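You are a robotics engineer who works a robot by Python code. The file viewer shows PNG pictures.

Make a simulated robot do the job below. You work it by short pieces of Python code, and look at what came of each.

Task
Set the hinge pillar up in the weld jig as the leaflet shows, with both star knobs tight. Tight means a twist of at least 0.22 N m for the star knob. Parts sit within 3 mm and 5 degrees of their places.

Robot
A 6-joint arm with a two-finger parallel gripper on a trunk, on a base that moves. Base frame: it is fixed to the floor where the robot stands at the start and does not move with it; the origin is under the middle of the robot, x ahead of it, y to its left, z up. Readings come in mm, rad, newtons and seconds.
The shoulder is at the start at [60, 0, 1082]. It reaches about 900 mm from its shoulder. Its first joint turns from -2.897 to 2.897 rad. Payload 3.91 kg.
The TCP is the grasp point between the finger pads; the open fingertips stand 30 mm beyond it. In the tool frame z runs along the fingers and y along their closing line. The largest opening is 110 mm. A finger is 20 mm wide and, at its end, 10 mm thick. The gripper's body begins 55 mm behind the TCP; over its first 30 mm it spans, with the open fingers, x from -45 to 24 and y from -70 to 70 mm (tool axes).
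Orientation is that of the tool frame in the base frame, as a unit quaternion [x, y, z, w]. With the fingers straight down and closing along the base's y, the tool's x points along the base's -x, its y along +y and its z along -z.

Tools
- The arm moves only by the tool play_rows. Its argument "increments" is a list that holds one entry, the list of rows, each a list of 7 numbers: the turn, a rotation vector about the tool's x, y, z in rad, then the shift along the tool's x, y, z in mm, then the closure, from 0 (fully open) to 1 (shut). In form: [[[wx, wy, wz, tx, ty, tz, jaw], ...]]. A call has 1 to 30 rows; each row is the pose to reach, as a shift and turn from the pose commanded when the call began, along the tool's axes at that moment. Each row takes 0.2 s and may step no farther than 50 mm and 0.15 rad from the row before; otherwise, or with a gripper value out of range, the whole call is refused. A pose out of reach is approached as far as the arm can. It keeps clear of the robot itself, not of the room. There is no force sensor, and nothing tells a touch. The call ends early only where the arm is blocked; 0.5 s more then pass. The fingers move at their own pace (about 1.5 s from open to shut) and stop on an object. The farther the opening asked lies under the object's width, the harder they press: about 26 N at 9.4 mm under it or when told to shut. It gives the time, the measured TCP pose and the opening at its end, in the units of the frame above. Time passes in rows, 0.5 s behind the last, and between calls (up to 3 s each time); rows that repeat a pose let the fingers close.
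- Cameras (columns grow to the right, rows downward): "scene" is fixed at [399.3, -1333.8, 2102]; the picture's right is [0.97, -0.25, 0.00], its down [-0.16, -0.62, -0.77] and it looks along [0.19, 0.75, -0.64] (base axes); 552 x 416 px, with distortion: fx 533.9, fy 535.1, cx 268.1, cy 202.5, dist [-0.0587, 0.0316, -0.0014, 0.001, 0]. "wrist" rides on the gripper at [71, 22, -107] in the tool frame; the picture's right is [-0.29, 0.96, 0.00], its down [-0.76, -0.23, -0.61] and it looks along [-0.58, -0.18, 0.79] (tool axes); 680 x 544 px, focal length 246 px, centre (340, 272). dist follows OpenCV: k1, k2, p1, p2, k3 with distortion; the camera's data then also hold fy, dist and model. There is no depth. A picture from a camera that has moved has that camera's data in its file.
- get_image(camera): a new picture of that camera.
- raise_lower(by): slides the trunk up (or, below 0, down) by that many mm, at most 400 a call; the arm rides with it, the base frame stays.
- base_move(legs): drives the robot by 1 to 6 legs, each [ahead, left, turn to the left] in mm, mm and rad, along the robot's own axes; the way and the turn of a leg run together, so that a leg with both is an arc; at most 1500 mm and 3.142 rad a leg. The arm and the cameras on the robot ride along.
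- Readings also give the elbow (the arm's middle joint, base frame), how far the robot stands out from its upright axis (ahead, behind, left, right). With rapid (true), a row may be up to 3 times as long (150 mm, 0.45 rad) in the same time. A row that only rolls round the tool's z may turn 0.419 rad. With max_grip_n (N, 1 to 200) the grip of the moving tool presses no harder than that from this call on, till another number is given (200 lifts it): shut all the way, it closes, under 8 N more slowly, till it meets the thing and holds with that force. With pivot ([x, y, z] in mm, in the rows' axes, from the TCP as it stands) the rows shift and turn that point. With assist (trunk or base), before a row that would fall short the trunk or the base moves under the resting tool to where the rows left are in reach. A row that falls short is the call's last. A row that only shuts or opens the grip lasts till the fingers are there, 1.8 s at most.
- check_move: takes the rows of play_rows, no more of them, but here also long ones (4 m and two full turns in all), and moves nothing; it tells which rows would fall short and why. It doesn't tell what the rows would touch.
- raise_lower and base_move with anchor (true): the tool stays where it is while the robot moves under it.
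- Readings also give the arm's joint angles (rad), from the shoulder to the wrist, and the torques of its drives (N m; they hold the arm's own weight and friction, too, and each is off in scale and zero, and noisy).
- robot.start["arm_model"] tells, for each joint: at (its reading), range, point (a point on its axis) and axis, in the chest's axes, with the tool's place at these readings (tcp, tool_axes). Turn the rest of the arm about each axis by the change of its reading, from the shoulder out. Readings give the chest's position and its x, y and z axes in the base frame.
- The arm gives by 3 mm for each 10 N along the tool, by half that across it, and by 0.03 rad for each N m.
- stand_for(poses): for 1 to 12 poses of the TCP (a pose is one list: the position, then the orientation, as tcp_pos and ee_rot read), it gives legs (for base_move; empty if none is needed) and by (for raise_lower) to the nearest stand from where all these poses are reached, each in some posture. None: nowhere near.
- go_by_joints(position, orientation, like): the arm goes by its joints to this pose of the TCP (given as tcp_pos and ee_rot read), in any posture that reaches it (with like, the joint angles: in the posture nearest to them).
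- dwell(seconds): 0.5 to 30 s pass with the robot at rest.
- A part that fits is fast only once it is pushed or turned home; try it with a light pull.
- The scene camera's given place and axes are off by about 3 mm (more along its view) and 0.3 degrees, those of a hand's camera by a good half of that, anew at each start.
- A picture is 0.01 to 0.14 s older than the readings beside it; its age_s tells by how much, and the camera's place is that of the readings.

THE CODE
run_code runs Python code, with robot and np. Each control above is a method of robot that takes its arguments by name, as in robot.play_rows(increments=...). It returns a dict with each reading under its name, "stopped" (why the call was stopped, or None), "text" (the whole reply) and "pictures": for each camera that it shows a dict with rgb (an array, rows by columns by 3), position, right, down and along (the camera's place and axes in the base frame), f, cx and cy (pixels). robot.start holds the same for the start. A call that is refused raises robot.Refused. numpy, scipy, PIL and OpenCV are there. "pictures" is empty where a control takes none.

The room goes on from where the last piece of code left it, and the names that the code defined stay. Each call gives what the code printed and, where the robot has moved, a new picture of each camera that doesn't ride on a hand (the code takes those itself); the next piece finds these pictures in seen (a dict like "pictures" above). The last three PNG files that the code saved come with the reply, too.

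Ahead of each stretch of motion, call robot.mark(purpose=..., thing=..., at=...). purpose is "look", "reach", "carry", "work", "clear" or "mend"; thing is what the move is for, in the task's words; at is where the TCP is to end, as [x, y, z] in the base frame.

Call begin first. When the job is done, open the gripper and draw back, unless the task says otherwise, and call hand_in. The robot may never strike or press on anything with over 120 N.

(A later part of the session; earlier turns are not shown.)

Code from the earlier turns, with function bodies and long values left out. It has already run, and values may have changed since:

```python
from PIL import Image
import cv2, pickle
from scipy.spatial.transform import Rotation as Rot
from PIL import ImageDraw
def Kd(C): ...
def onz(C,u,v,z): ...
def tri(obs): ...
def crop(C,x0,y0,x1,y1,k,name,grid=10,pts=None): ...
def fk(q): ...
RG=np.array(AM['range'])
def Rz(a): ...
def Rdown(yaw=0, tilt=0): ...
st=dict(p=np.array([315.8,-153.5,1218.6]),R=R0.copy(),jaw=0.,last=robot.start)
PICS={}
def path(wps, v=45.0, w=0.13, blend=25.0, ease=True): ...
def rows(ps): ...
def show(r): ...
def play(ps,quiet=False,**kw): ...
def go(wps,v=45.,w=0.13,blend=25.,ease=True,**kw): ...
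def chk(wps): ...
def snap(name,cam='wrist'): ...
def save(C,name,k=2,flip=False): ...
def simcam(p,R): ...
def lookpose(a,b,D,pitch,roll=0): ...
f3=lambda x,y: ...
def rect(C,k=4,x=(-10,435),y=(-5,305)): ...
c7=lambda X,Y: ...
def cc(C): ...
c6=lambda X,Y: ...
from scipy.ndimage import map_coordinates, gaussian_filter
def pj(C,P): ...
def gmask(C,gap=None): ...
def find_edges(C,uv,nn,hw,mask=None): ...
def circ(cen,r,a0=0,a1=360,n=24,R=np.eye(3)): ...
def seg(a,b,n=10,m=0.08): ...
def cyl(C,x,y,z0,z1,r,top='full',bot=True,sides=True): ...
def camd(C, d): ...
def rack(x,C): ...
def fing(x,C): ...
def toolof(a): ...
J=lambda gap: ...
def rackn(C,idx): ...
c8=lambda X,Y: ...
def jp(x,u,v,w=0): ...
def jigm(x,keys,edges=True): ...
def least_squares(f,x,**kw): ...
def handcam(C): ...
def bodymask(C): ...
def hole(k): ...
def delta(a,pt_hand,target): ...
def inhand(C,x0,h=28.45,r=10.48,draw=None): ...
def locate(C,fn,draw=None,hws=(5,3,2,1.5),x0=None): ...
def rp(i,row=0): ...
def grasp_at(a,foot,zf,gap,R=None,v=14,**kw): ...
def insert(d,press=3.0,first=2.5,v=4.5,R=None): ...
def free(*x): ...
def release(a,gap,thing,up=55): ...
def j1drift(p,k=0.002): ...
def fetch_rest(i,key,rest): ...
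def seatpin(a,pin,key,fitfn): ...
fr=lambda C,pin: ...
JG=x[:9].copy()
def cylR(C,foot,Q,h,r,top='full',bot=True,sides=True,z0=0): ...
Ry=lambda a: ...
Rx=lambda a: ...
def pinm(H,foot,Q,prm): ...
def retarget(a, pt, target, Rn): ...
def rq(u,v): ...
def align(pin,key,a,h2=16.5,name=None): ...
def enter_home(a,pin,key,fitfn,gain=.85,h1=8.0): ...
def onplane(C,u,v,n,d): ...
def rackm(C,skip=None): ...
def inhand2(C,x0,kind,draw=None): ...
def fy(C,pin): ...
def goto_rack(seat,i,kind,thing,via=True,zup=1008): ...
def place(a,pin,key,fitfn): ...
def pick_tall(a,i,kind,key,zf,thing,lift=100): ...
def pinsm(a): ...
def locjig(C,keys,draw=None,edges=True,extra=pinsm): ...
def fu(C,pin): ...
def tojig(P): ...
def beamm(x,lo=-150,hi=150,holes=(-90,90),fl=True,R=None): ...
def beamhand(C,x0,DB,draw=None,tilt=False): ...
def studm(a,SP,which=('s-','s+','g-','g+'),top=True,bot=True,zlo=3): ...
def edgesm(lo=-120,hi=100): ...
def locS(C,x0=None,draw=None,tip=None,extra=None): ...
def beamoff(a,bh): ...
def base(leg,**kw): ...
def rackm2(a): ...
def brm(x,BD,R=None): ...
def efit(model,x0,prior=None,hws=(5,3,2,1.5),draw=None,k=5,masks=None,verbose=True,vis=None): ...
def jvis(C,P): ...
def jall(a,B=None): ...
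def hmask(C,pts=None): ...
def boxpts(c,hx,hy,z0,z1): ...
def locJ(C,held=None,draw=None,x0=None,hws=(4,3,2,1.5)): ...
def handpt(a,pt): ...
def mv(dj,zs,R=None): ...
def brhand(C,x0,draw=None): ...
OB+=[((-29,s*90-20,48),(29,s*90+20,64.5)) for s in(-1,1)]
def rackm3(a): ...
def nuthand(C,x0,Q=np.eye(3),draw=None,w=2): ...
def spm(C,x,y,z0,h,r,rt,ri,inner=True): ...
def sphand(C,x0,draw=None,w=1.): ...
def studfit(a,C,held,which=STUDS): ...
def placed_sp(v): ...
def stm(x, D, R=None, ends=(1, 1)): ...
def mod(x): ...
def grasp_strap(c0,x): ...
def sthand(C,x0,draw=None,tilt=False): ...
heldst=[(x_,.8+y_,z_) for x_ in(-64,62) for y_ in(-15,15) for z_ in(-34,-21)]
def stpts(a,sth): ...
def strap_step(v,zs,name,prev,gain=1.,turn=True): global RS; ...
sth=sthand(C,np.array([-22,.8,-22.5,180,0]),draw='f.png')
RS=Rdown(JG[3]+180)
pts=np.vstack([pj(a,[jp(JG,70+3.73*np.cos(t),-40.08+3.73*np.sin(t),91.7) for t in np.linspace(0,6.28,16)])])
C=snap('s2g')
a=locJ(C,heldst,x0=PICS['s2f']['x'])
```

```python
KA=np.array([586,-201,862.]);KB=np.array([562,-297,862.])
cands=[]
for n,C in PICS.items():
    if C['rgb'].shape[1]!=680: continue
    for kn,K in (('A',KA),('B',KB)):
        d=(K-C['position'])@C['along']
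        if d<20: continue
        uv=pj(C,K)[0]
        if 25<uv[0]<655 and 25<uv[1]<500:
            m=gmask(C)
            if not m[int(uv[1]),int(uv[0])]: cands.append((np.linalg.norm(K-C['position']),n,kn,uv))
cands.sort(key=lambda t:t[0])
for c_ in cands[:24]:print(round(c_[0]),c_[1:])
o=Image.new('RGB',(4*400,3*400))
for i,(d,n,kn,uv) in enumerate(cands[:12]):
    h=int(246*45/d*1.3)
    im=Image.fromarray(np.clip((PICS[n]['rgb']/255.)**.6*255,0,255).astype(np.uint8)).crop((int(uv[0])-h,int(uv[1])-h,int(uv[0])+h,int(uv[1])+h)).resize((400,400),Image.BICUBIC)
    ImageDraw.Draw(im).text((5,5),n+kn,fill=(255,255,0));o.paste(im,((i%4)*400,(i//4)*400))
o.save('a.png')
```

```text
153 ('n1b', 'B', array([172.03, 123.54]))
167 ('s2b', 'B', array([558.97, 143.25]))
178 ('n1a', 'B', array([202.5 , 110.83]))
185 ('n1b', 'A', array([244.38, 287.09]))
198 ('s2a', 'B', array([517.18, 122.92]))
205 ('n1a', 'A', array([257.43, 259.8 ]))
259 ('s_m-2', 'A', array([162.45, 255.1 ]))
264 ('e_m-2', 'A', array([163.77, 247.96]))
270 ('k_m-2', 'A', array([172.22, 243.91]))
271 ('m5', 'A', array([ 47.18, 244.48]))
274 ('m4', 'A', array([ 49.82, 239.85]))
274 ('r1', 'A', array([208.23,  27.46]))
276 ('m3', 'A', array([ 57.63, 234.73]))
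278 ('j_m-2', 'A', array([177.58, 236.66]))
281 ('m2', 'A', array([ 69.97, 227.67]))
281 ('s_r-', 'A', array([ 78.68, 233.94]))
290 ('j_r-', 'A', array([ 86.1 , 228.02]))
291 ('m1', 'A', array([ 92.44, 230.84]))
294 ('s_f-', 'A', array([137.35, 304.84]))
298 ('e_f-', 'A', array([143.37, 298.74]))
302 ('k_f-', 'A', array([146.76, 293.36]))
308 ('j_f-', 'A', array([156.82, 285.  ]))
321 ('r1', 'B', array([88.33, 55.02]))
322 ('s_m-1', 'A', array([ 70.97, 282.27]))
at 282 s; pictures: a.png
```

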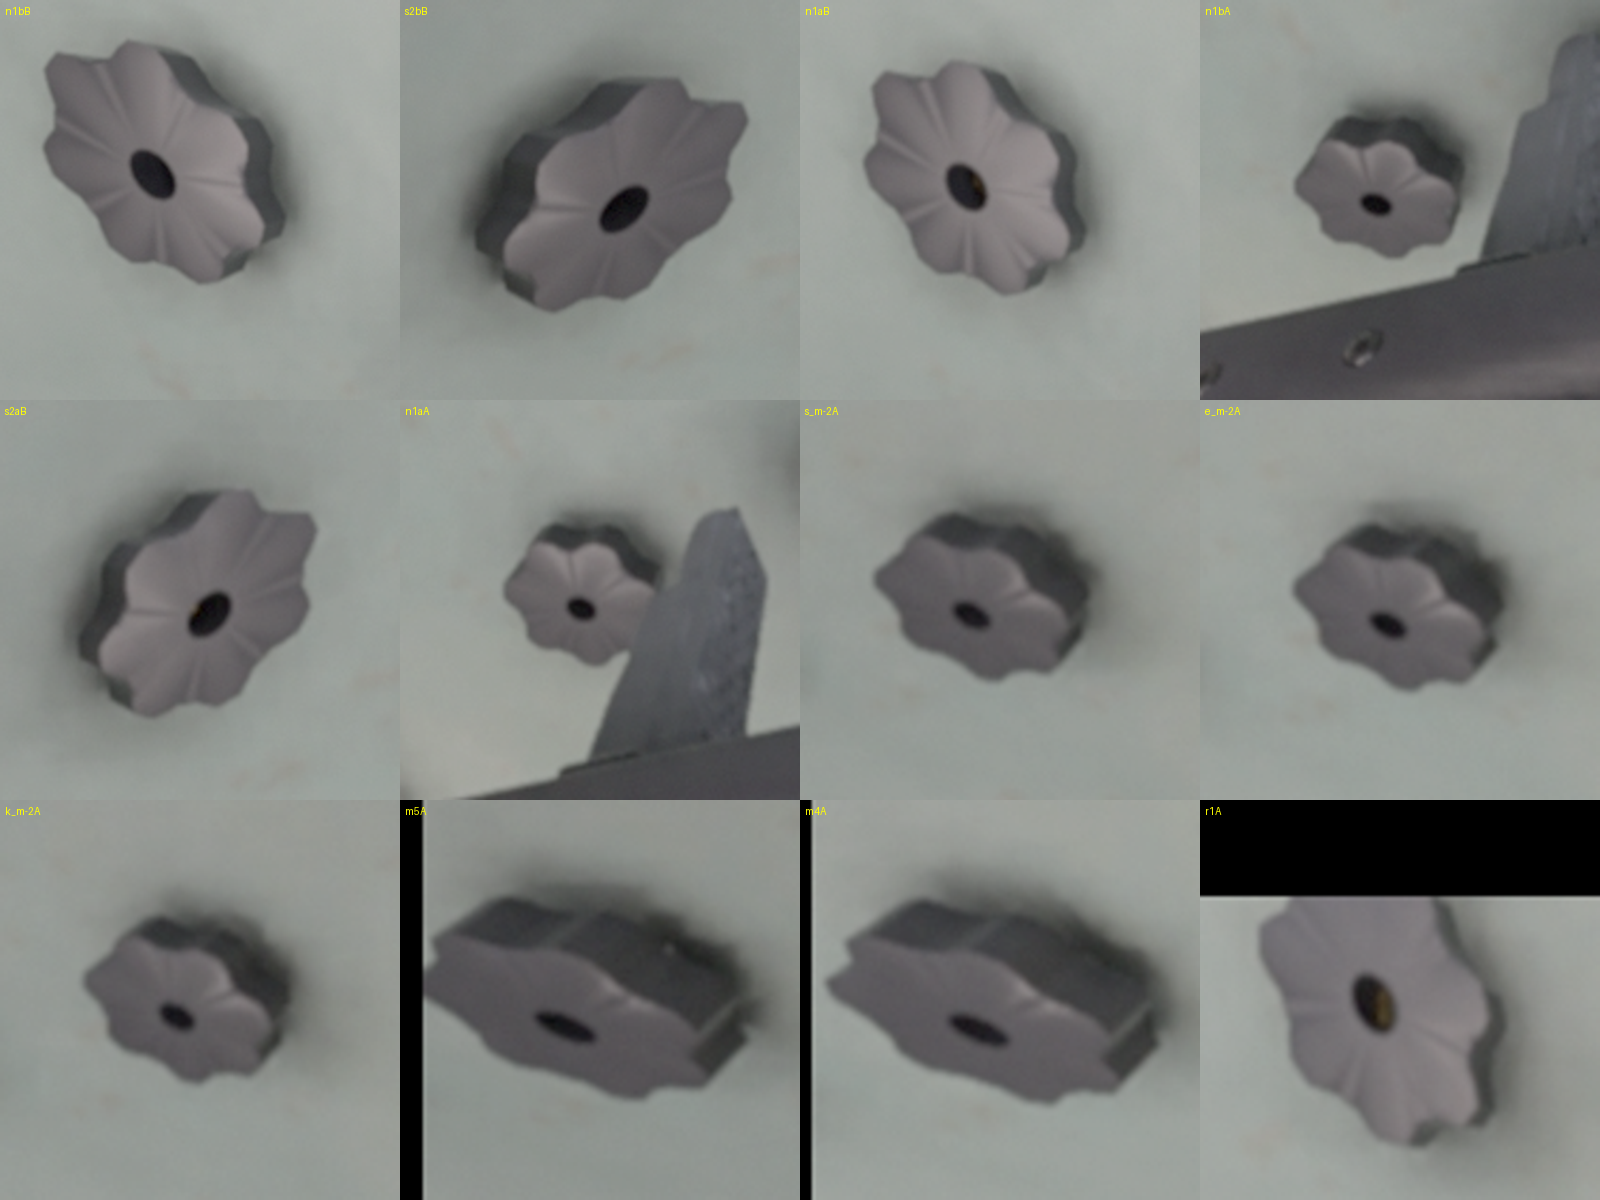

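```python
def hole_uv(n,K):
    C=PICS[n];uv=pj(C,K)[0];g=gaussian_filter(C['rgb'].astype(float).mean(2),1.);x,y=uv.round().astype(int);h=14
    w=g[y-h:y+h,x-h:x+h];i=np.unravel_index(w.argmin(),w.shape);m=w<(w.min()+np.median(w))/2
    from scipy.ndimage import label
    L,_=label(m);ys,xs=np.nonzero(L==L[i]);return xs.mean()+x-h,ys.mean()+y-h
KB=np.array([561,-297,870.]);KA=np.array([586,-201,870.])
for nm,K,ns in(('B',KB,['n1a','n1b','s2a','s2b','r1']),('A',KA,['n1a','n1b','s_m-2','j_m-2','r1','m5'])):
    obs=[(PICS[n],*hole_uv(n,K)) for n in ns];print(nm,[np.round(o[1:],1) for o in obs]);print(tri(obs))
    obs=[(camd(cc(PICS[n]),np.zeros(6)),*hole_uv(n,K)) for n in ns if PICS[n]['rd']['chest position'][0]>230];print(len(obs),tri(obs))
```

```text
B [array([189. , 105.1]), array([154.6, 116.1]), array([520.1, 126.7]), array([567.9, 146.5]), array([78.4, 55.9])]
(array([ 562.09, -299.92,  870.5 ]), [2.25, 2.74, 0.46, 3.44, 1.72])
5 (array([ 558.38, -296.19,  870.14]), [1.61, 6.15, 3.22, 3.42, 7.16])
A [array([249.9, 261.7]), array([234.3, 288.4]), array([153.7, 258.9]), array([172.5, 241.6]), array([200.7,  27.7]), array([ 37.1, 250.6])]
(array([ 586.54, -204.91,  867.9 ]), [2.46, 3.37, 2.38, 1.28, 2.25, 1.58])
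6 (array([ 583.96, -201.65,  866.99]), [1.4, 2.08, 0.51, 1.21, 3.92, 4.5])
at 282 s; pictures: none, as the robot has not moved
```

```python
def rect(C,cen,half=30,res=12,gam=.6):
    g=np.arange(-half*res,half*res)/res;X,Y=np.meshgrid(g,-g)
    P=np.c_[X.ravel()+cen[0],Y.ravel()+cen[1],np.full(X.size,cen[2])];uv=pj(C,P).astype(np.float32)
    im=cv2.remap(C['rgb'],uv[:,0].reshape(X.shape),uv[:,1].reshape(X.shape),cv2.INTER_CUBIC)
    return np.clip((im/255.)**gam*255,0,255).astype(np.uint8)
ims=[]
for n,K in(('n1a',KB),('s2a',KB),('n1b',KB),('n1b',KA)):
    C=PICS[n];cen=onz(C,*hole_uv(n,K),870.);print(cen)
    im=Image.fromarray(rect(C,cen));d=ImageDraw.Draw(im)
    for r in(4,17.5,20,22.5):d.ellipse([360-r*12,360-r*12,360+r*12,360+r*12],outline=(255,255,0))
    ims.append(im)
o=Image.new('RGB',(1440,1440))
for i,im in enumerate(ims):o.paste(im,((i%2)*720,(i//2)*720))
o.save('a.png')
```

```text
[ 563.15 -300.62  870.  ]
[ 562.42 -299.65  870.  ]
[ 562.24 -300.86  870.  ]
[ 586.65 -207.33  870.  ]
at 282 s; pictures: a.png
```

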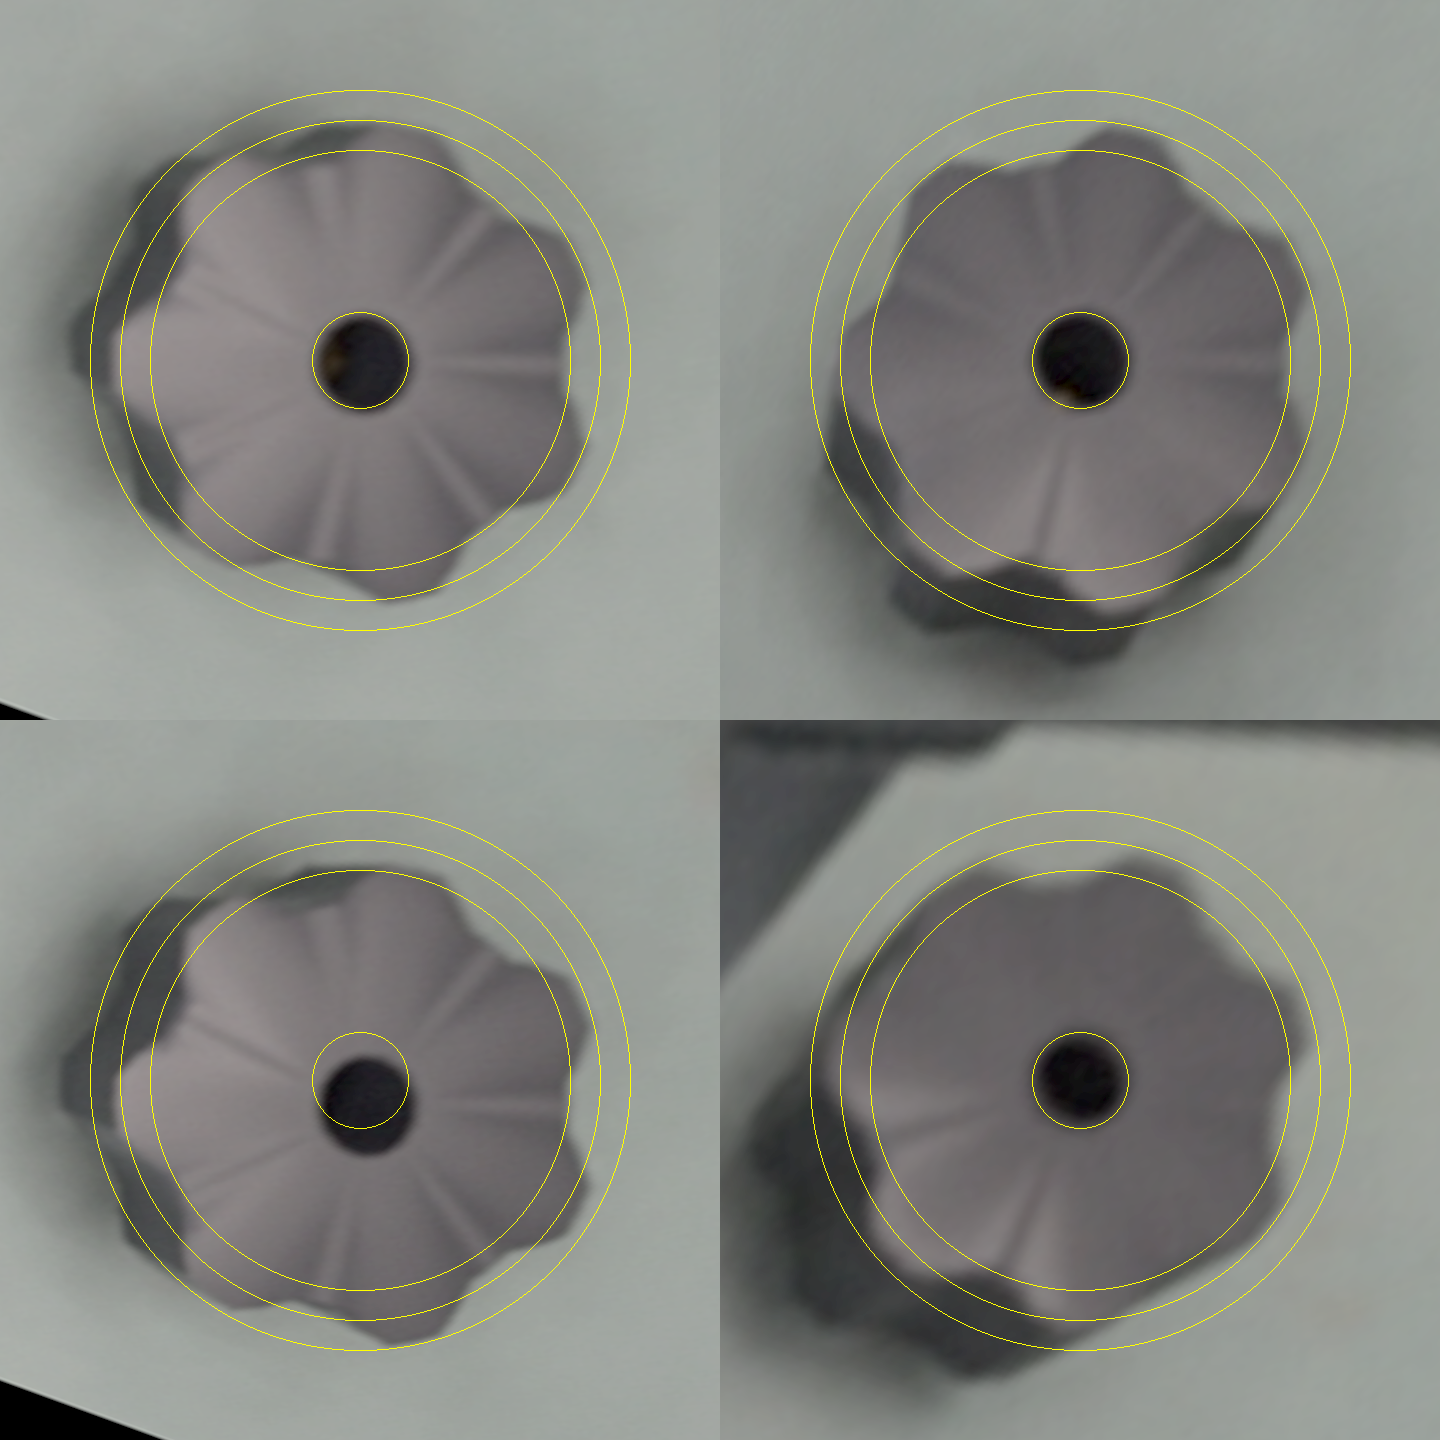

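```python
print(RG)
OB.append(((-13,-53.5,64.5),(110.5,-26.5,75.5)))
seat=st['p']+[0,0,2.8]
robot.mark(purpose='clear',thing='second red strap',at=[float(seat[0]),float(seat[1]),1020.])
play([(seat,st['R'],1.),(seat,st['R'],J(38))])
tgt=np.array([585.,-201.5,915.])
robot.mark(purpose='reach',thing='first star knob',at=[585.,-201.5,887.])
RK=Rdown(123)
go([(seat+[0,0,45],RS,J(40),25),((625,-60,1015),Rdown(150),J(50)),(tgt+[0,8,40],RK,J(56)),(tgt,RK,J(56),20)],w=0.14)
C=snap('k1a');save(C,'a.png')
```

```text
[[-2.86  2.86]
 [-1.47  2.06]
 [ 0.    0.  ]
 [ 0.03  2.65]
 [-2.86  2.86]
 [-2.01  2.01]
 [-3.    3.  ]]
t 282.3 tcp [658.6, 92.4, 976.2] d [ 2.3  -3.8   0.98] drot [-0.35 -0.22  0.11] gap 37.7 stopped None
   q [-0.426, 0.496, 0.0, 1.758, -0.007, 0.887, -2.67] tau [-0.14, -14.03, -0.56, -4.43, -0.1, -0.15, 0.06] chest [242.2, -63.5, 1081.8]
t 286.0 tcp [585.2, -205.6, 915.2] d [ 0.2 -4.1  0.2] drot [-0.41 -0.04  0.13] gap 55.8 stopped None
   q [0.45, 0.511, 0.0, 2.028, -0.009, 0.599, -2.599] tau [-0.08, -11.68, -0.64, -3.18, -0.04, -0.09, 0.07] chest [241.4, -63.5, 1081.5]
at 286 s; pictures: scene, a.png
```

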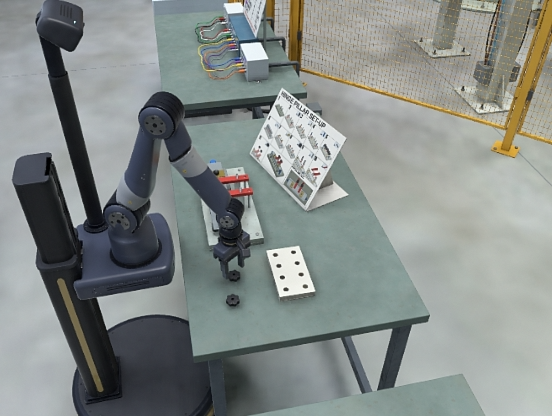

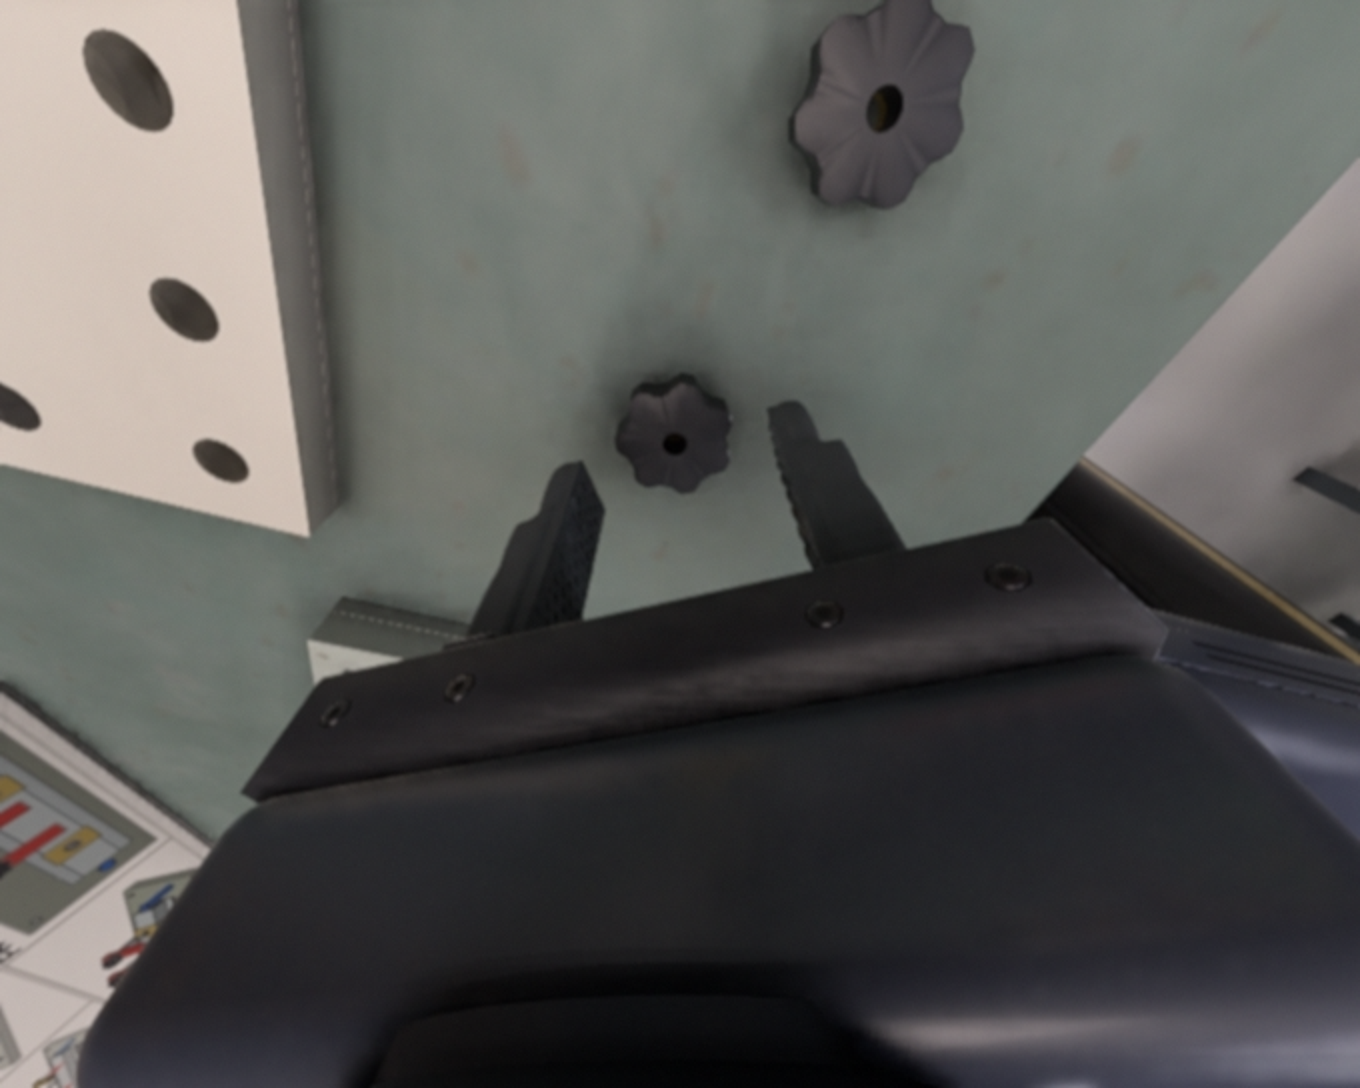

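```python
def cr(C):
    D=dict(C);D.update(simcam(np.array(C['rd']['tcp_pos'],float),Rot.from_quat(C['rd']['ee_rot']).as_matrix()));return camd(D,np.zeros(6))
def knm(C,x,K,n=70,Q=np.eye(3)):
    # x: hole centre on top, lobe azimuth; K: r0,r1,r2,dome,thick,rhole
    r0,r1,r2,dm,th,rh=K;cen=np.array(x[:3]);t=(np.arange(n)+.5)/n*2*np.pi
    r=r0+r1*np.cos(7*t)+r2*np.cos(14*t);dr=-7*r1*np.sin(7*t)-14*r2*np.sin(14*t);A=t+np.radians(x[3])
    e=np.c_[np.cos(A),np.sin(A),0*A]@Q.T;f=np.c_[-np.sin(A),np.cos(A),0*A]@Q.T;ez=Q[:,2]
    T=dr[:,None]*e+r[:,None]*f;T/=np.linalg.norm(T,axis=1)[:,None]
    P=cen+r[:,None]*e-dm*ez
    return [circ(cen,rh,n=20,R=Q),(P,T),(P-th*ez,T)]
def kvis_factory(getx,n=70):
    pass
def kvis(C,P):
    # P laid out as knm gives it (possibly several knobs)
    out=[]
    for j in range(0,len(P),160):
        p=P[j:j+160];cen=p[:20].mean(0);top=p[20:90];bot=p[90:]
        poly=pj(C,top).astype(np.float32);uv=pj(C,bot)
        dist=np.array([cv2.pointPolygonTest(poly,(float(u),float(v)),True) for u,v in uv])
        o=C['position']-bot;o[:,2]=0;o/=np.linalg.norm(o,axis=1)[:,None]
        T=np.roll(bot,-1,0)-np.roll(bot,1,0);N=np.c_[T[:,1],-T[:,0],0*T[:,0]];N/=np.linalg.norm(N,axis=1)[:,None]
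        face=(N*o).sum(1)
        vb=(dist<-2.5)&(face>.3)
        vt=(face<-.05)|vb
        out.append(np.r_[np.ones(20),vt*np.where(vb,.5,1),vb*.6])
    return np.concatenate(out)
KD=np.array([18.3,1.7,0,.7,9.,3.9])
views=[('n1a','B'),('n1b','B'),('s2a','B'),('s2b','B'),('k1a','B'),('k1a','A'),('n1b','A'),('s_m-2','A')]
ini={}
for n,k in views:
    a=cr(PICS[n]);K=dict(A=[586.5,-204.9,869],B=[562,-300,869])[k];K=np.array(K,float)
    uv=pj(a,K)[0];C=PICS[n];g=gaussian_filter(C['rgb'].astype(float).mean(2),2.);xx,yy=uv.round().astype(int);h=8
    w=g[yy-h:yy+h,xx-h:xx+h];i=np.unravel_index(w.argmin(),w.shape);p=onz(a,i[1]+xx-h,i[0]+yy-h,869.)
    x=efit(lambda x:[(a,knm(a,[x[0],x[1],869,x[2]],KD))],[p[0],p[1],dict(A=20,B=25.7)[k]],vis=kvis,masks=[bodymask(C)],draw='k_%s%s.png'%(n,k),k=7,hws=(4,3,2))
    ini[n,k]=x
o=Image.new('RGB',(1600,800))
for i,(n,k) in enumerate(views):
    im=Image.open('k_%s%s.png'%(n,k));im.thumbnail((400,400));o.paste(im,((i%4)*400,(i//4)*400))
o.save('a.png')
```

```text
fit [ 563.   -302.5    27.46] n 72 / 160 med|r| 0.60 out 24
fit [ 562.58 -300.91   25.83] n 62 / 160 med|r| 0.72 out 20
fit [ 562.25 -297.83   22.93] n 65 / 160 med|r| 0.65 out 20
fit [ 561.87 -299.21   24.9 ] n 69 / 160 med|r| 0.51 out 18
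fit [ 562.31 -301.75   25.23] n 60 / 160 med|r| 0.64 out 14
fit [ 586.84 -205.36   16.19] n 72 / 160 med|r| 0.33 out 9
fit [ 586.28 -205.66   17.86] n 65 / 160 med|r| 0.28 out 10
fit [ 583.74 -203.94   17.41] n 76 / 160 med|r| 0.31 out 12
at 286 s; pictures: k_n1bA.png, k_s_m-2A.png, a.png
```

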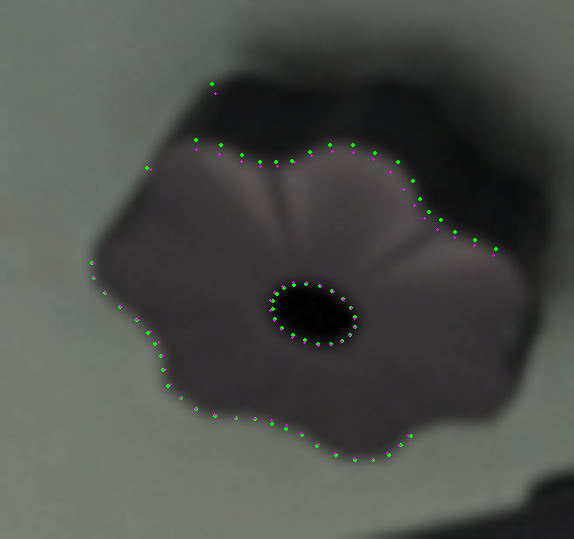

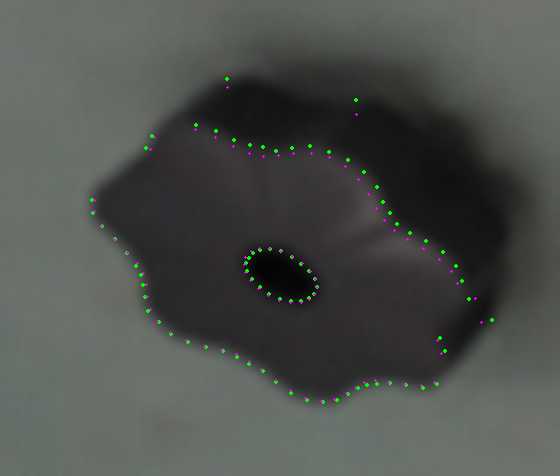

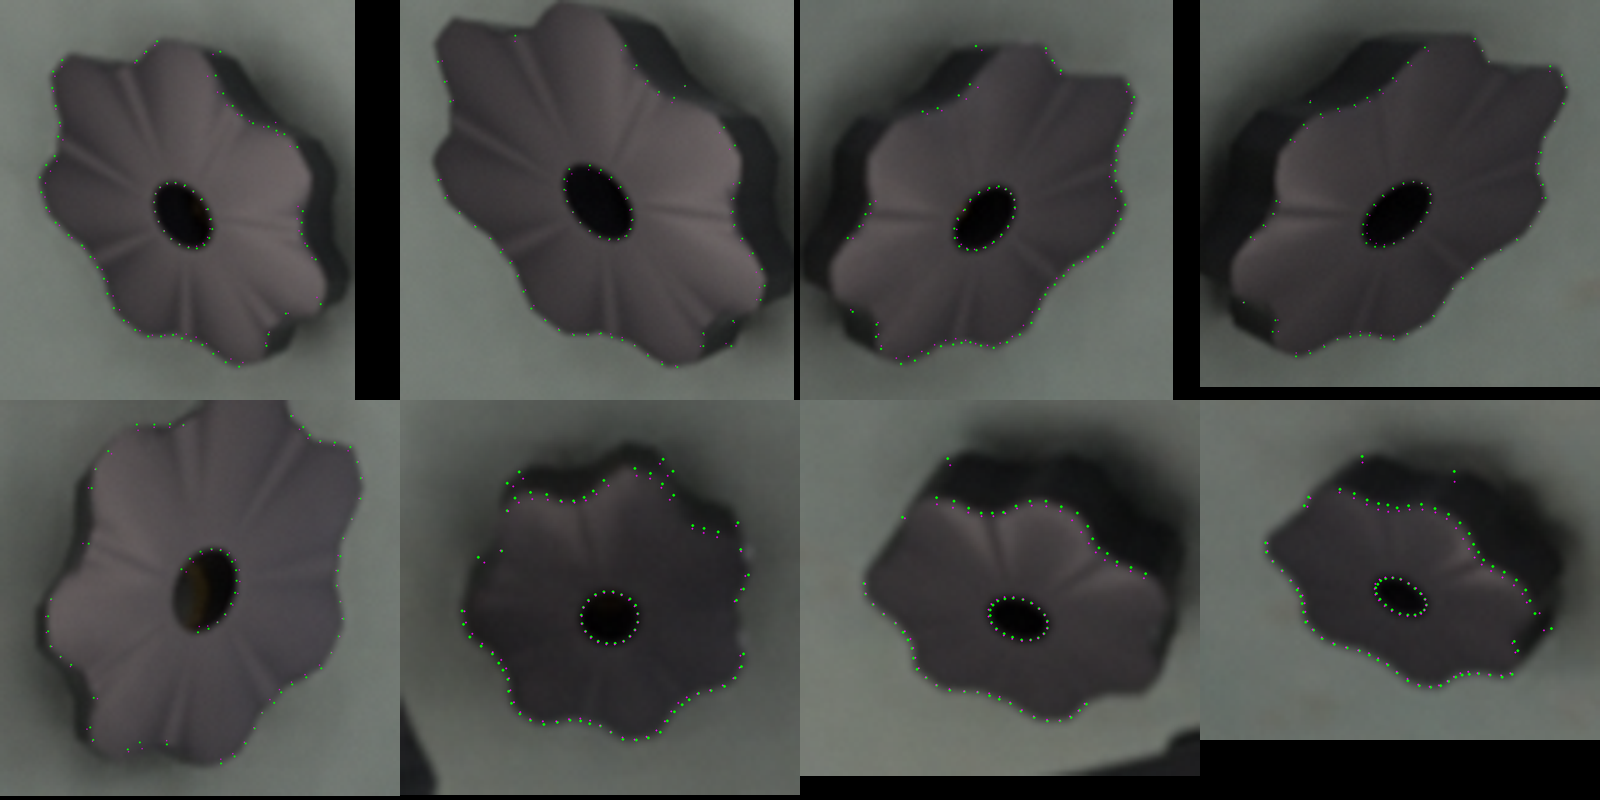

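```python
def kvis(C,P):
    out=[]
    for j in range(0,len(P),160):
        p=P[j:j+160];top=p[20:90];bot=p[90:]
        poly=pj(C,top).astype(np.float32);uv=pj(C,bot)
        dist=np.array([cv2.pointPolygonTest(poly,(float(u),float(v)),True) for u,v in uv])
        o=C['position']-bot;o[:,2]=0;o/=np.linalg.norm(o,axis=1)[:,None]
        T=np.roll(bot,-1,0)-np.roll(bot,1,0);N=np.c_[T[:,1],-T[:,0],0*T[:,0]];N/=np.linalg.norm(N,axis=1)[:,None]
        face=(N*o).sum(1)
        vb=(dist<-3)&(face>.3)
        out.append(np.r_[np.ones(20),np.where(face<-.05,1,np.where(vb,.7,0)),vb*.5])
    return np.concatenate(out)
pn=['n1a','n1b','s2a','s2b','k1a','s_m-2'];cams={n:cr(PICS[n]) for n in pn}
def mod(x):
    K=x[:6];kx=dict(A=np.r_[x[6:8],x[12],x[8]],B=np.r_[x[9:11],x[12],x[11]]);L=[]
    for n,k in views:
        i=pn.index(n);a=camd(cams[n],x[13+6*i:19+6*i]);L.append((a,knm(a,kx[k],K)))
    return L
x0=np.r_[18.5,1.7,0,.7,10,3.9,586.3,-205.3,17,562.3,-300.5,25.2,869,np.zeros(36)]
for i,n in enumerate(pn):
    k='A' if n=='s_m-2' else 'B';x0[13+6*i:15+6*i]=(x0[6:8] if k=='A' else x0[9:11])-ini[n,k][:2]
x=efit(mod,x0,lambda x:x[13:]/np.tile([1.2,1.2,.8,.25,.25,.3],6)*.5,vis=kvis,masks=[bodymask(PICS[n]) for n,k in views],hws=(4,3,2,2),verbose=False)
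print(x[:13]);print(x[13:].reshape(-1,6));xk=x
KD=x[:6].copy()
for n,k in views:
    a=camd(cams[n],x[13+6*pn.index(n):19+6*pn.index(n)]);kx=dict(A=np.r_[x[6:8],x[12],x[8]],B=np.r_[x[9:11],x[12],x[11]])[k]
    efit(lambda y:[(a,knm(a,y,KD))],kx,vis=kvis,masks=[bodymask(PICS[n])],draw='k_%s%s.png'%(n,k),k=7,hws=(3,2,1.5))
o=Image.new('RGB',(1600,800))
for i,(n,k) in enumerate(views):
    im=Image.open('k_%s%s.png'%(n,k));im.thumbnail((400,400));o.paste(im,((i%4)*400,(i//4)*400))
import os
for n,k in views: os.remove('k_%s%s.png'%(n,k))
o.save('a.png')
```

```text
[  18.89    1.66   -0.01    0.86   11.31    4.03  586.25 -203.96   16.96  562.36 -299.74   25.44  869.3 ]
[[-0.22  2.48 -0.18  0.04  0.01  0.04]
 [-0.01  0.6   0.18  0.31 -0.02  0.11]
 [ 0.35 -0.55 -1.01 -0.1  -0.03 -0.04]
 [ 0.03 -0.42  0.3   0.03 -0.14 -0.03]
 [-0.76  0.15 -0.21  0.49 -0.03 -0.04]
 [ 2.24 -0.13  0.28 -0.03 -0.05  0.06]]
fit [ 562.38 -299.74  869.26   25.42] n 98 / 160 med|r| 0.13 out 3
fit [ 562.28 -299.72  869.41   25.48] n 87 / 160 med|r| 0.23 out 3
fit [ 562.34 -299.77  869.35   25.44] n 94 / 160 med|r| 0.17 out 0
fit [ 562.4  -299.66  869.2    25.43] n 87 / 160 med|r| 0.18 out 2
fit [ 562.45 -299.7   869.6    25.44] n 76 / 160 med|r| 0.28 out 2
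fit [ 586.19 -203.68  868.77   16.79] n 86 / 160 med|r| 0.16 out 0
fit [ 586.44 -203.87  869.1    17.22] n 72 / 160 med|r| 0.21 out 0
fit [ 586.33 -204.19  869.1    17.  ] n 89 / 160 med|r| 0.18 out 2
at 286 s; pictures: a.png
```

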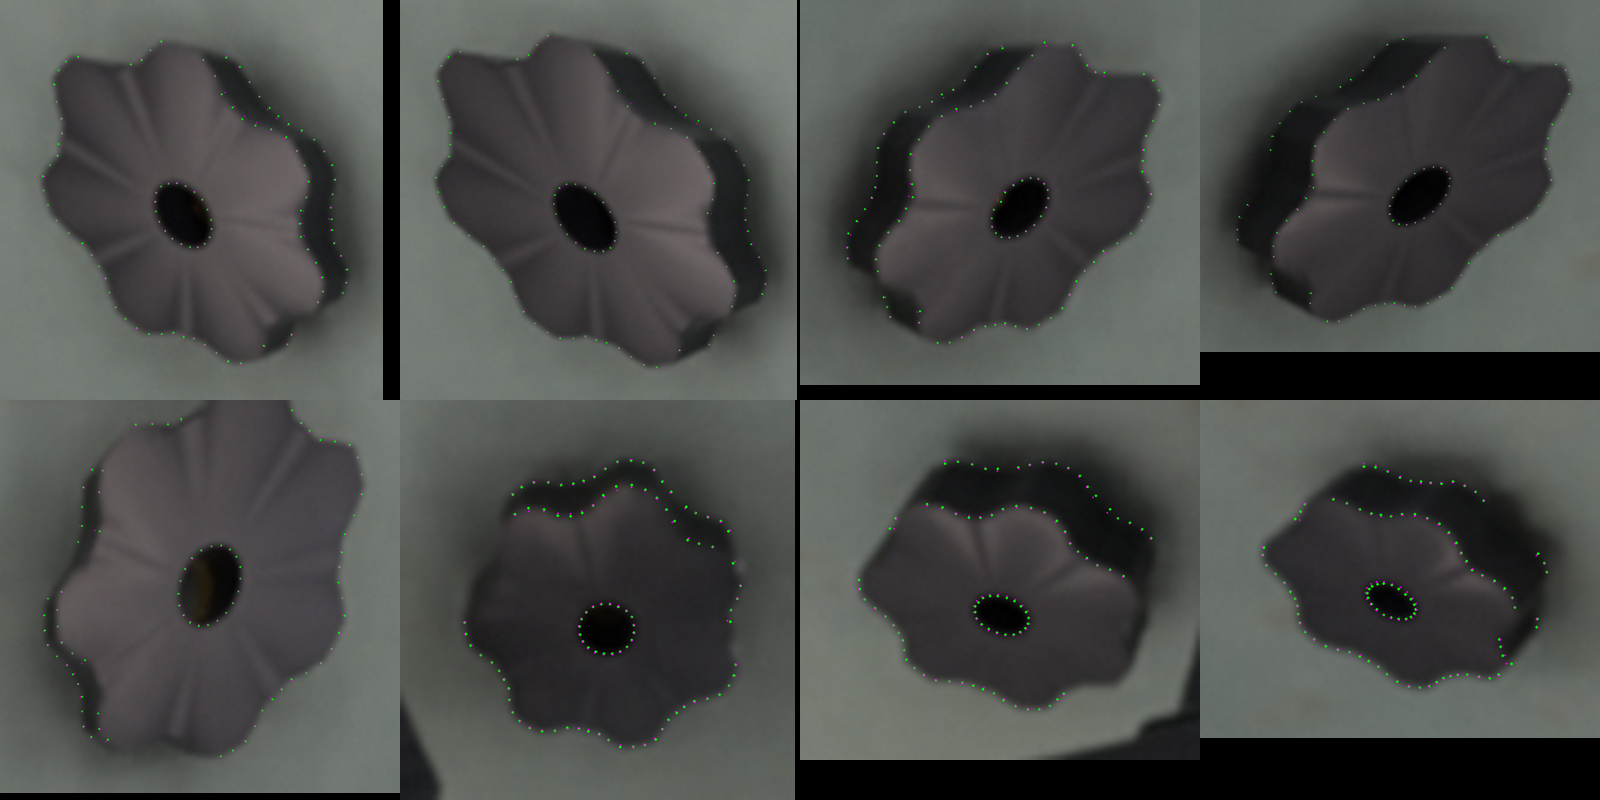

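```python
C=PICS['k1a'];c0=camd(cc(C),np.zeros(6))
x=efit(lambda y:[(c0,knm(c0,y,KD))],[586.2,-200.5,869,17],prior=lambda y:(y[2]-869.1)*2,vis=kvis,masks=[bodymask(C)],hws=(5,3,2,1.5))
AX=np.array([-1.4,.86,0])
def grasp_knob(c0,x,yaw0,zf=18.):
    ys=x[3]+360/28-90+np.arange(-20,20)*360/14;yw=ys[np.argmin(abs(ys-yaw0))];R=Rdown(yw)
    g=np.array(x[:3])+[0,0,zf]-Rz(yw)@AX;d=g-st['p'];print('yaw',yw,'d',d)
    ps=path([(g+[0,0,-d[2]*.6],R,J(54),14),(g,R,J(52),14)])
    play(ps+[(g,R,1.)]);return yw
def knhand(C,x0,draw=None):
    H=handcam(C)
    return efit(lambda y:[(H,knm(H,y,KD))],x0,prior=lambda y:(y[2]-x0[2])*.5,vis=kvis,masks=[bodymask(H)],hws=(4,3,2,1.5),draw=draw,k=10)
yw=grasp_knob(c0,x,123)
C=snap('k1b');kh=knhand(C,np.array([-1.4,.86,-18,x[3]-yw]),draw='f.png')
```

```text
fit [ 586.6  -200.9   868.5    16.68] n 86 / 160 med|r| 0.16 out 0
yaw 119.53261671221979 d [  1.66   2.25 -28.5 ]
t 288.4 tcp [589.8, -203.1, 887.9] d [ 3.14 -3.85  1.4 ] drot [-0.41 -0.02  0.05] gap 36.5 stopped None
   q [0.435, 0.595, 0.0, 2.032, -0.012, 0.511, -2.519] tau [-0.06, -12.33, -0.71, -2.58, 0.0, -0.11, 0.04] chest [241.4, -63.6, 1081.5]
fit [  -1.94    0.84  -18.64 -103.52] n 70 / 160 med|r| 0.14 out 1
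at 288 s; pictures: scene, f.png
```

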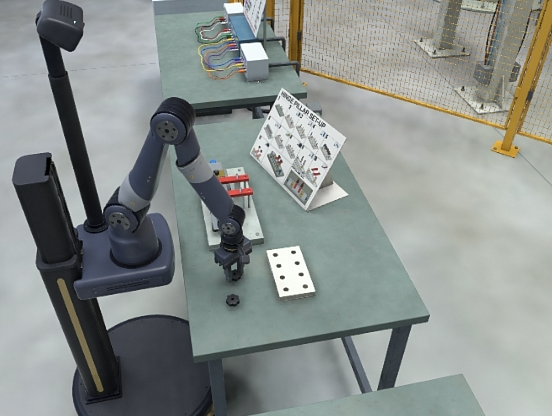

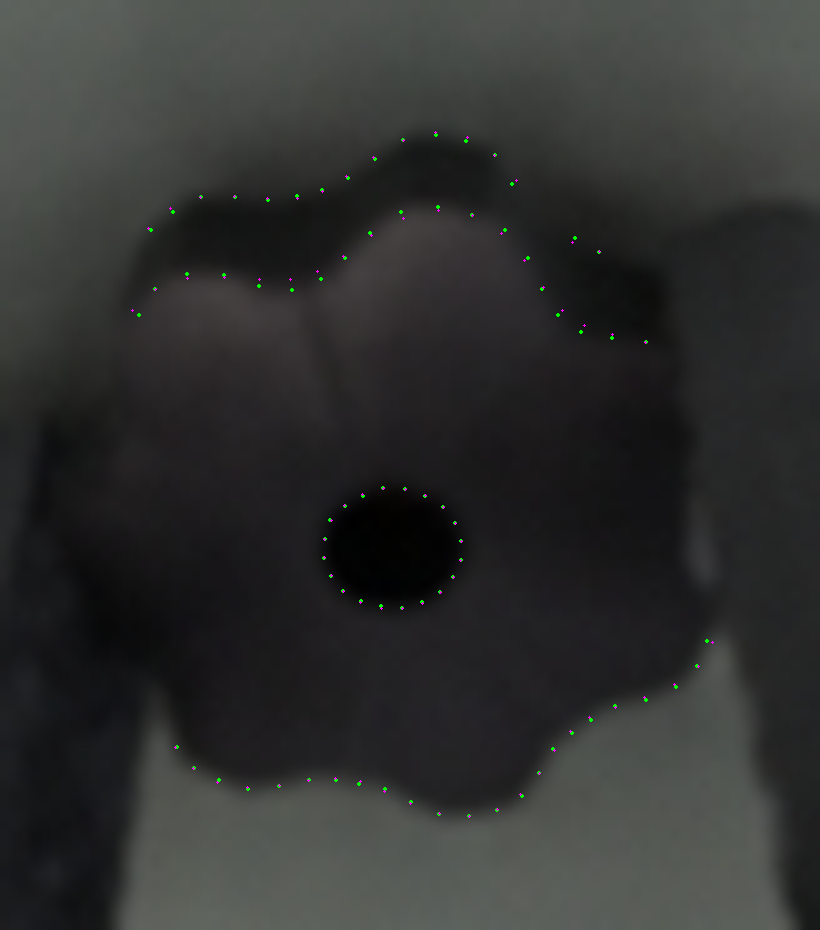

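```python
KH=18.3
heldk=[(-2+22*np.cos(t),.85+22*np.sin(t),z) for t in np.linspace(0,6.28,16) for z in(-17,-38)]
Y0=195.
p0=st['p'].copy();R_=st['R'].copy()
tgt=jp(JG,70,40,91.7+6+KH-kh[2])-Rz(Y0)@[kh[0],kh[1],0]+[3.2,2.4,.4]
robot.mark(purpose='carry',thing='first star knob',at=[float(v) for v in tgt-[0,0,7]])
go([(p0+[0,0,70],R_,1.,28),((625,-70,1035),Rdown(150),1.),(tgt+[0,-10,28],Rdown(Y0),1.),(tgt,Rdown(Y0),1.,15)],w=0.14)
st['yaw']=Y0
C=snap('k1c');a=locJ(C,heldk,draw='f.png',x0=[-3.5,-2,-.2,-.25,-.3,.2]);kh2=knhand(C,kh);print(handpt(a,kh[:3]-[0,0,KH]));save(C,'a.png')
```

```text
t 292.6 tcp [680.1, 171.7, 1010.7] d [ 1.58 -3.96 -1.74] drot [-0.31 -0.27  0.06] gap 36.5 stopped None
   q [-0.567, 0.555, 0.0, 1.525, -0.007, 1.058, -2.841] tau [-0.37, -15.14, -0.65, -5.71, -0.06, 0.01, 0.07] chest [241.7, -64.5, 1082.7]
fit [-3.61 -2.82 -1.01 -0.17 -0.32  0.14] n 174 / 540 med|r| 0.16 out 6
  tool true-cmd [-3.01 -3.32 -1.44]
fit [  -1.54    0.71  -19.31 -103.27] n 69 / 160 med|r| 0.16 out 4
[70.45 39.   96.68]
at 293 s; pictures: scene, f.png, a.png
```

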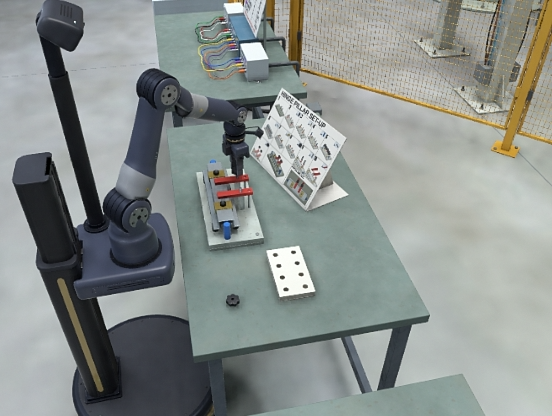

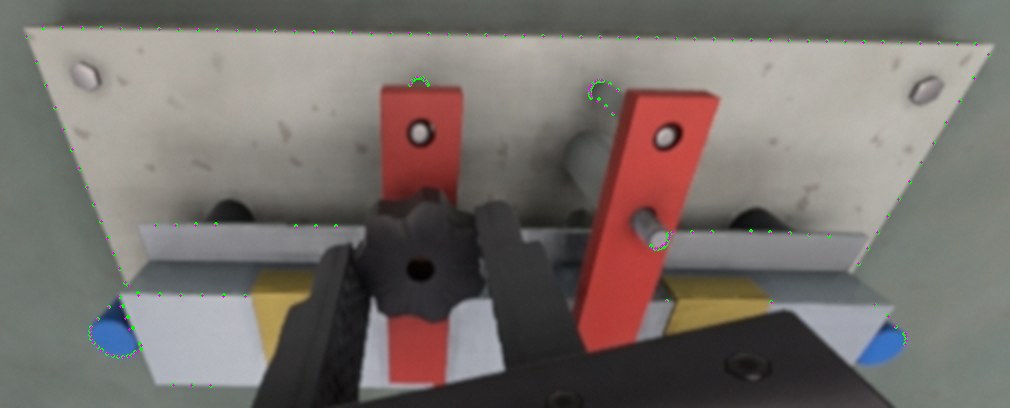

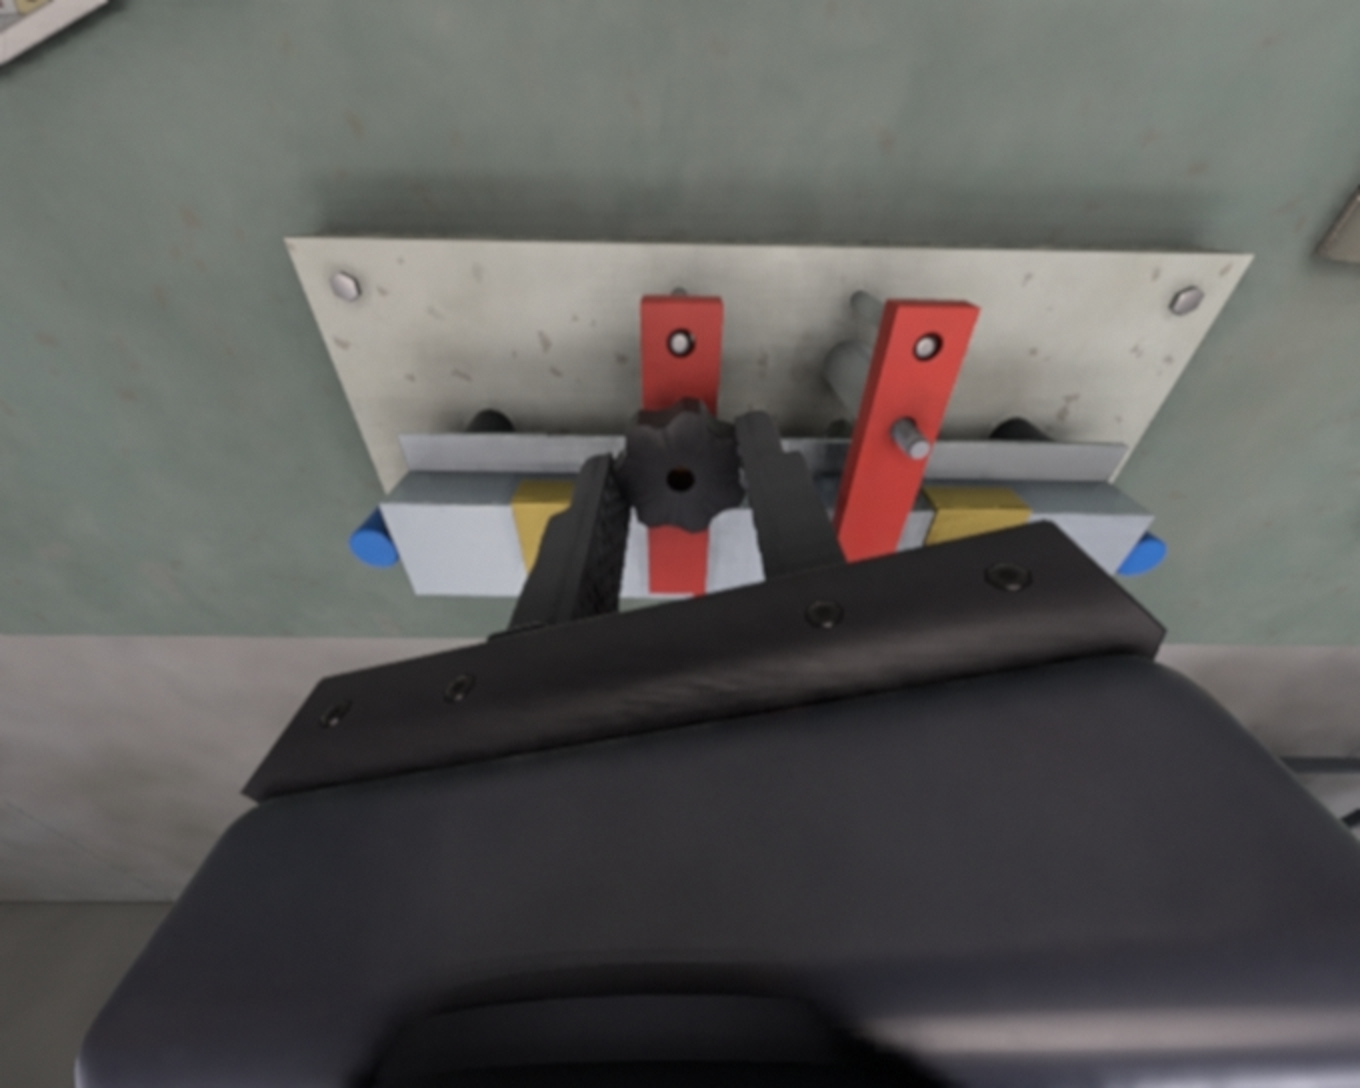

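```python
kh=(kh+kh2)/2
def kbot(a):return handpt(a,kh[:3]-[0,0,KH])
def knob_step(v,zs,name,prev,gain=1.):
    b=kbot(PICS[prev]['true']);mv(np.array([70-b[0],v-b[1]])*gain,zs(b[2]))
    C=snap(name);a=locJ(C,heldk,x0=PICS[prev]['x']);b=kbot(a);print('knob bottom',b);return a,b
a,b=knob_step(39.9,lambda w:(1,2,w-93.3),'k1d','k1c')
```

```text
t 293.3 tcp [679.5, 173.2, 1008.8] d [ 1.18 -3.37 -0.6 ] drot [-0.31 -0.27  0.06] gap 36.5 stopped None
   q [-0.571, 0.56, 0.0, 1.525, -0.007, 1.052, -2.838] tau [0.15, -15.8, -0.63, -5.32, -0.01, -0.14, 0.01] chest [241.8, -64.4, 1082.7]
fit [-3.53 -1.58  0.46 -0.21 -0.3   0.16] n 177 / 540 med|r| 0.14 out 11
  tool true-cmd [-2.97 -2.17  0.06]
knob bottom [69.97 41.03 94.8 ]
at 293 s; pictures: scene
```

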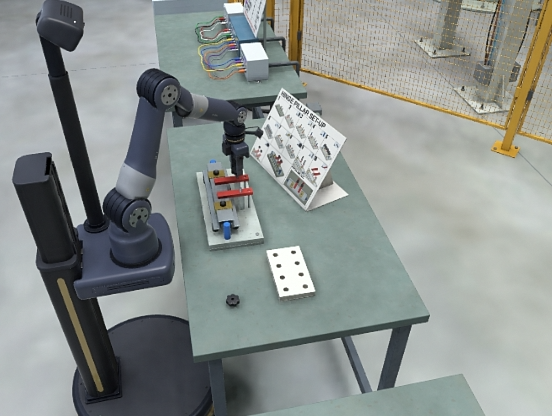

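```python
a,b=knob_step(39.9,lambda w:(.8,w-92.5),'k1e','k1d',gain=.7)
```

```text
t 293.9 tcp [679.8, 172.4, 1006.5] d [ 1.49 -3.39 -0.6 ] drot [-0.31 -0.27  0.06] gap 36.5 stopped None
   q [-0.567, 0.562, 0.0, 1.531, -0.007, 1.045, -2.841] tau [0.42, -15.65, -0.66, -5.39, -0.03, -0.12, 0.02] chest [241.8, -64.5, 1082.7]
fit [-3.93 -2.2   0.46 -0.19 -0.36  0.14] n 175 / 540 med|r| 0.14 out 11
  tool true-cmd [-3.26 -2.73 -0.01]
knob bottom [69.77 39.67 92.43]
at 294 s; pictures: scene
```

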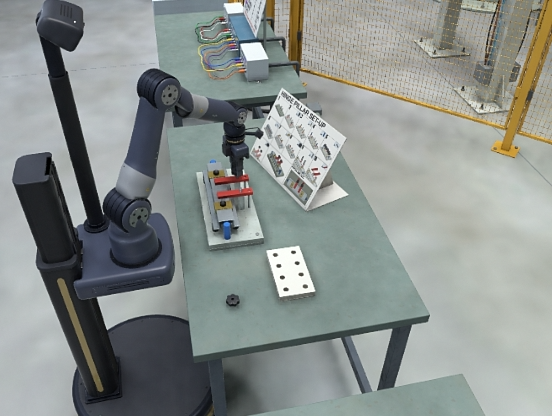

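```python
mv([.2,.1],(1.5,3,4))
C=snap('k1f');a=locJ(C,heldk,x0=PICS['k1e']['x']);print(kbot(a));knhand(C,kh)
crop(C,290,180,400,280,8,'a.png')
```

```text
t 294.7 tcp [680.1, 173.2, 1002.8] d [ 1.59 -2.68 -0.3 ] drot [-0.31 -0.27  0.06] gap 36.5 stopped None
   q [-0.569, 0.571, 0.0, 1.531, -0.007, 1.038, -2.841] tau [0.18, -15.64, -0.59, -5.86, -0.16, -0.24, 0.05] chest [241.7, -64.5, 1082.7]
fit [-3.26 -1.65  0.54 -0.2  -0.26  0.17] n 177 / 540 med|r| 0.17 out 12
  tool true-cmd [-2.77 -2.25  0.19]
[70.37 40.27 88.63]
fit [  -1.65    0.76  -19.11 -103.34] n 61 / 160 med|r| 0.19 out 2
at 295 s; pictures: scene, a.png
```

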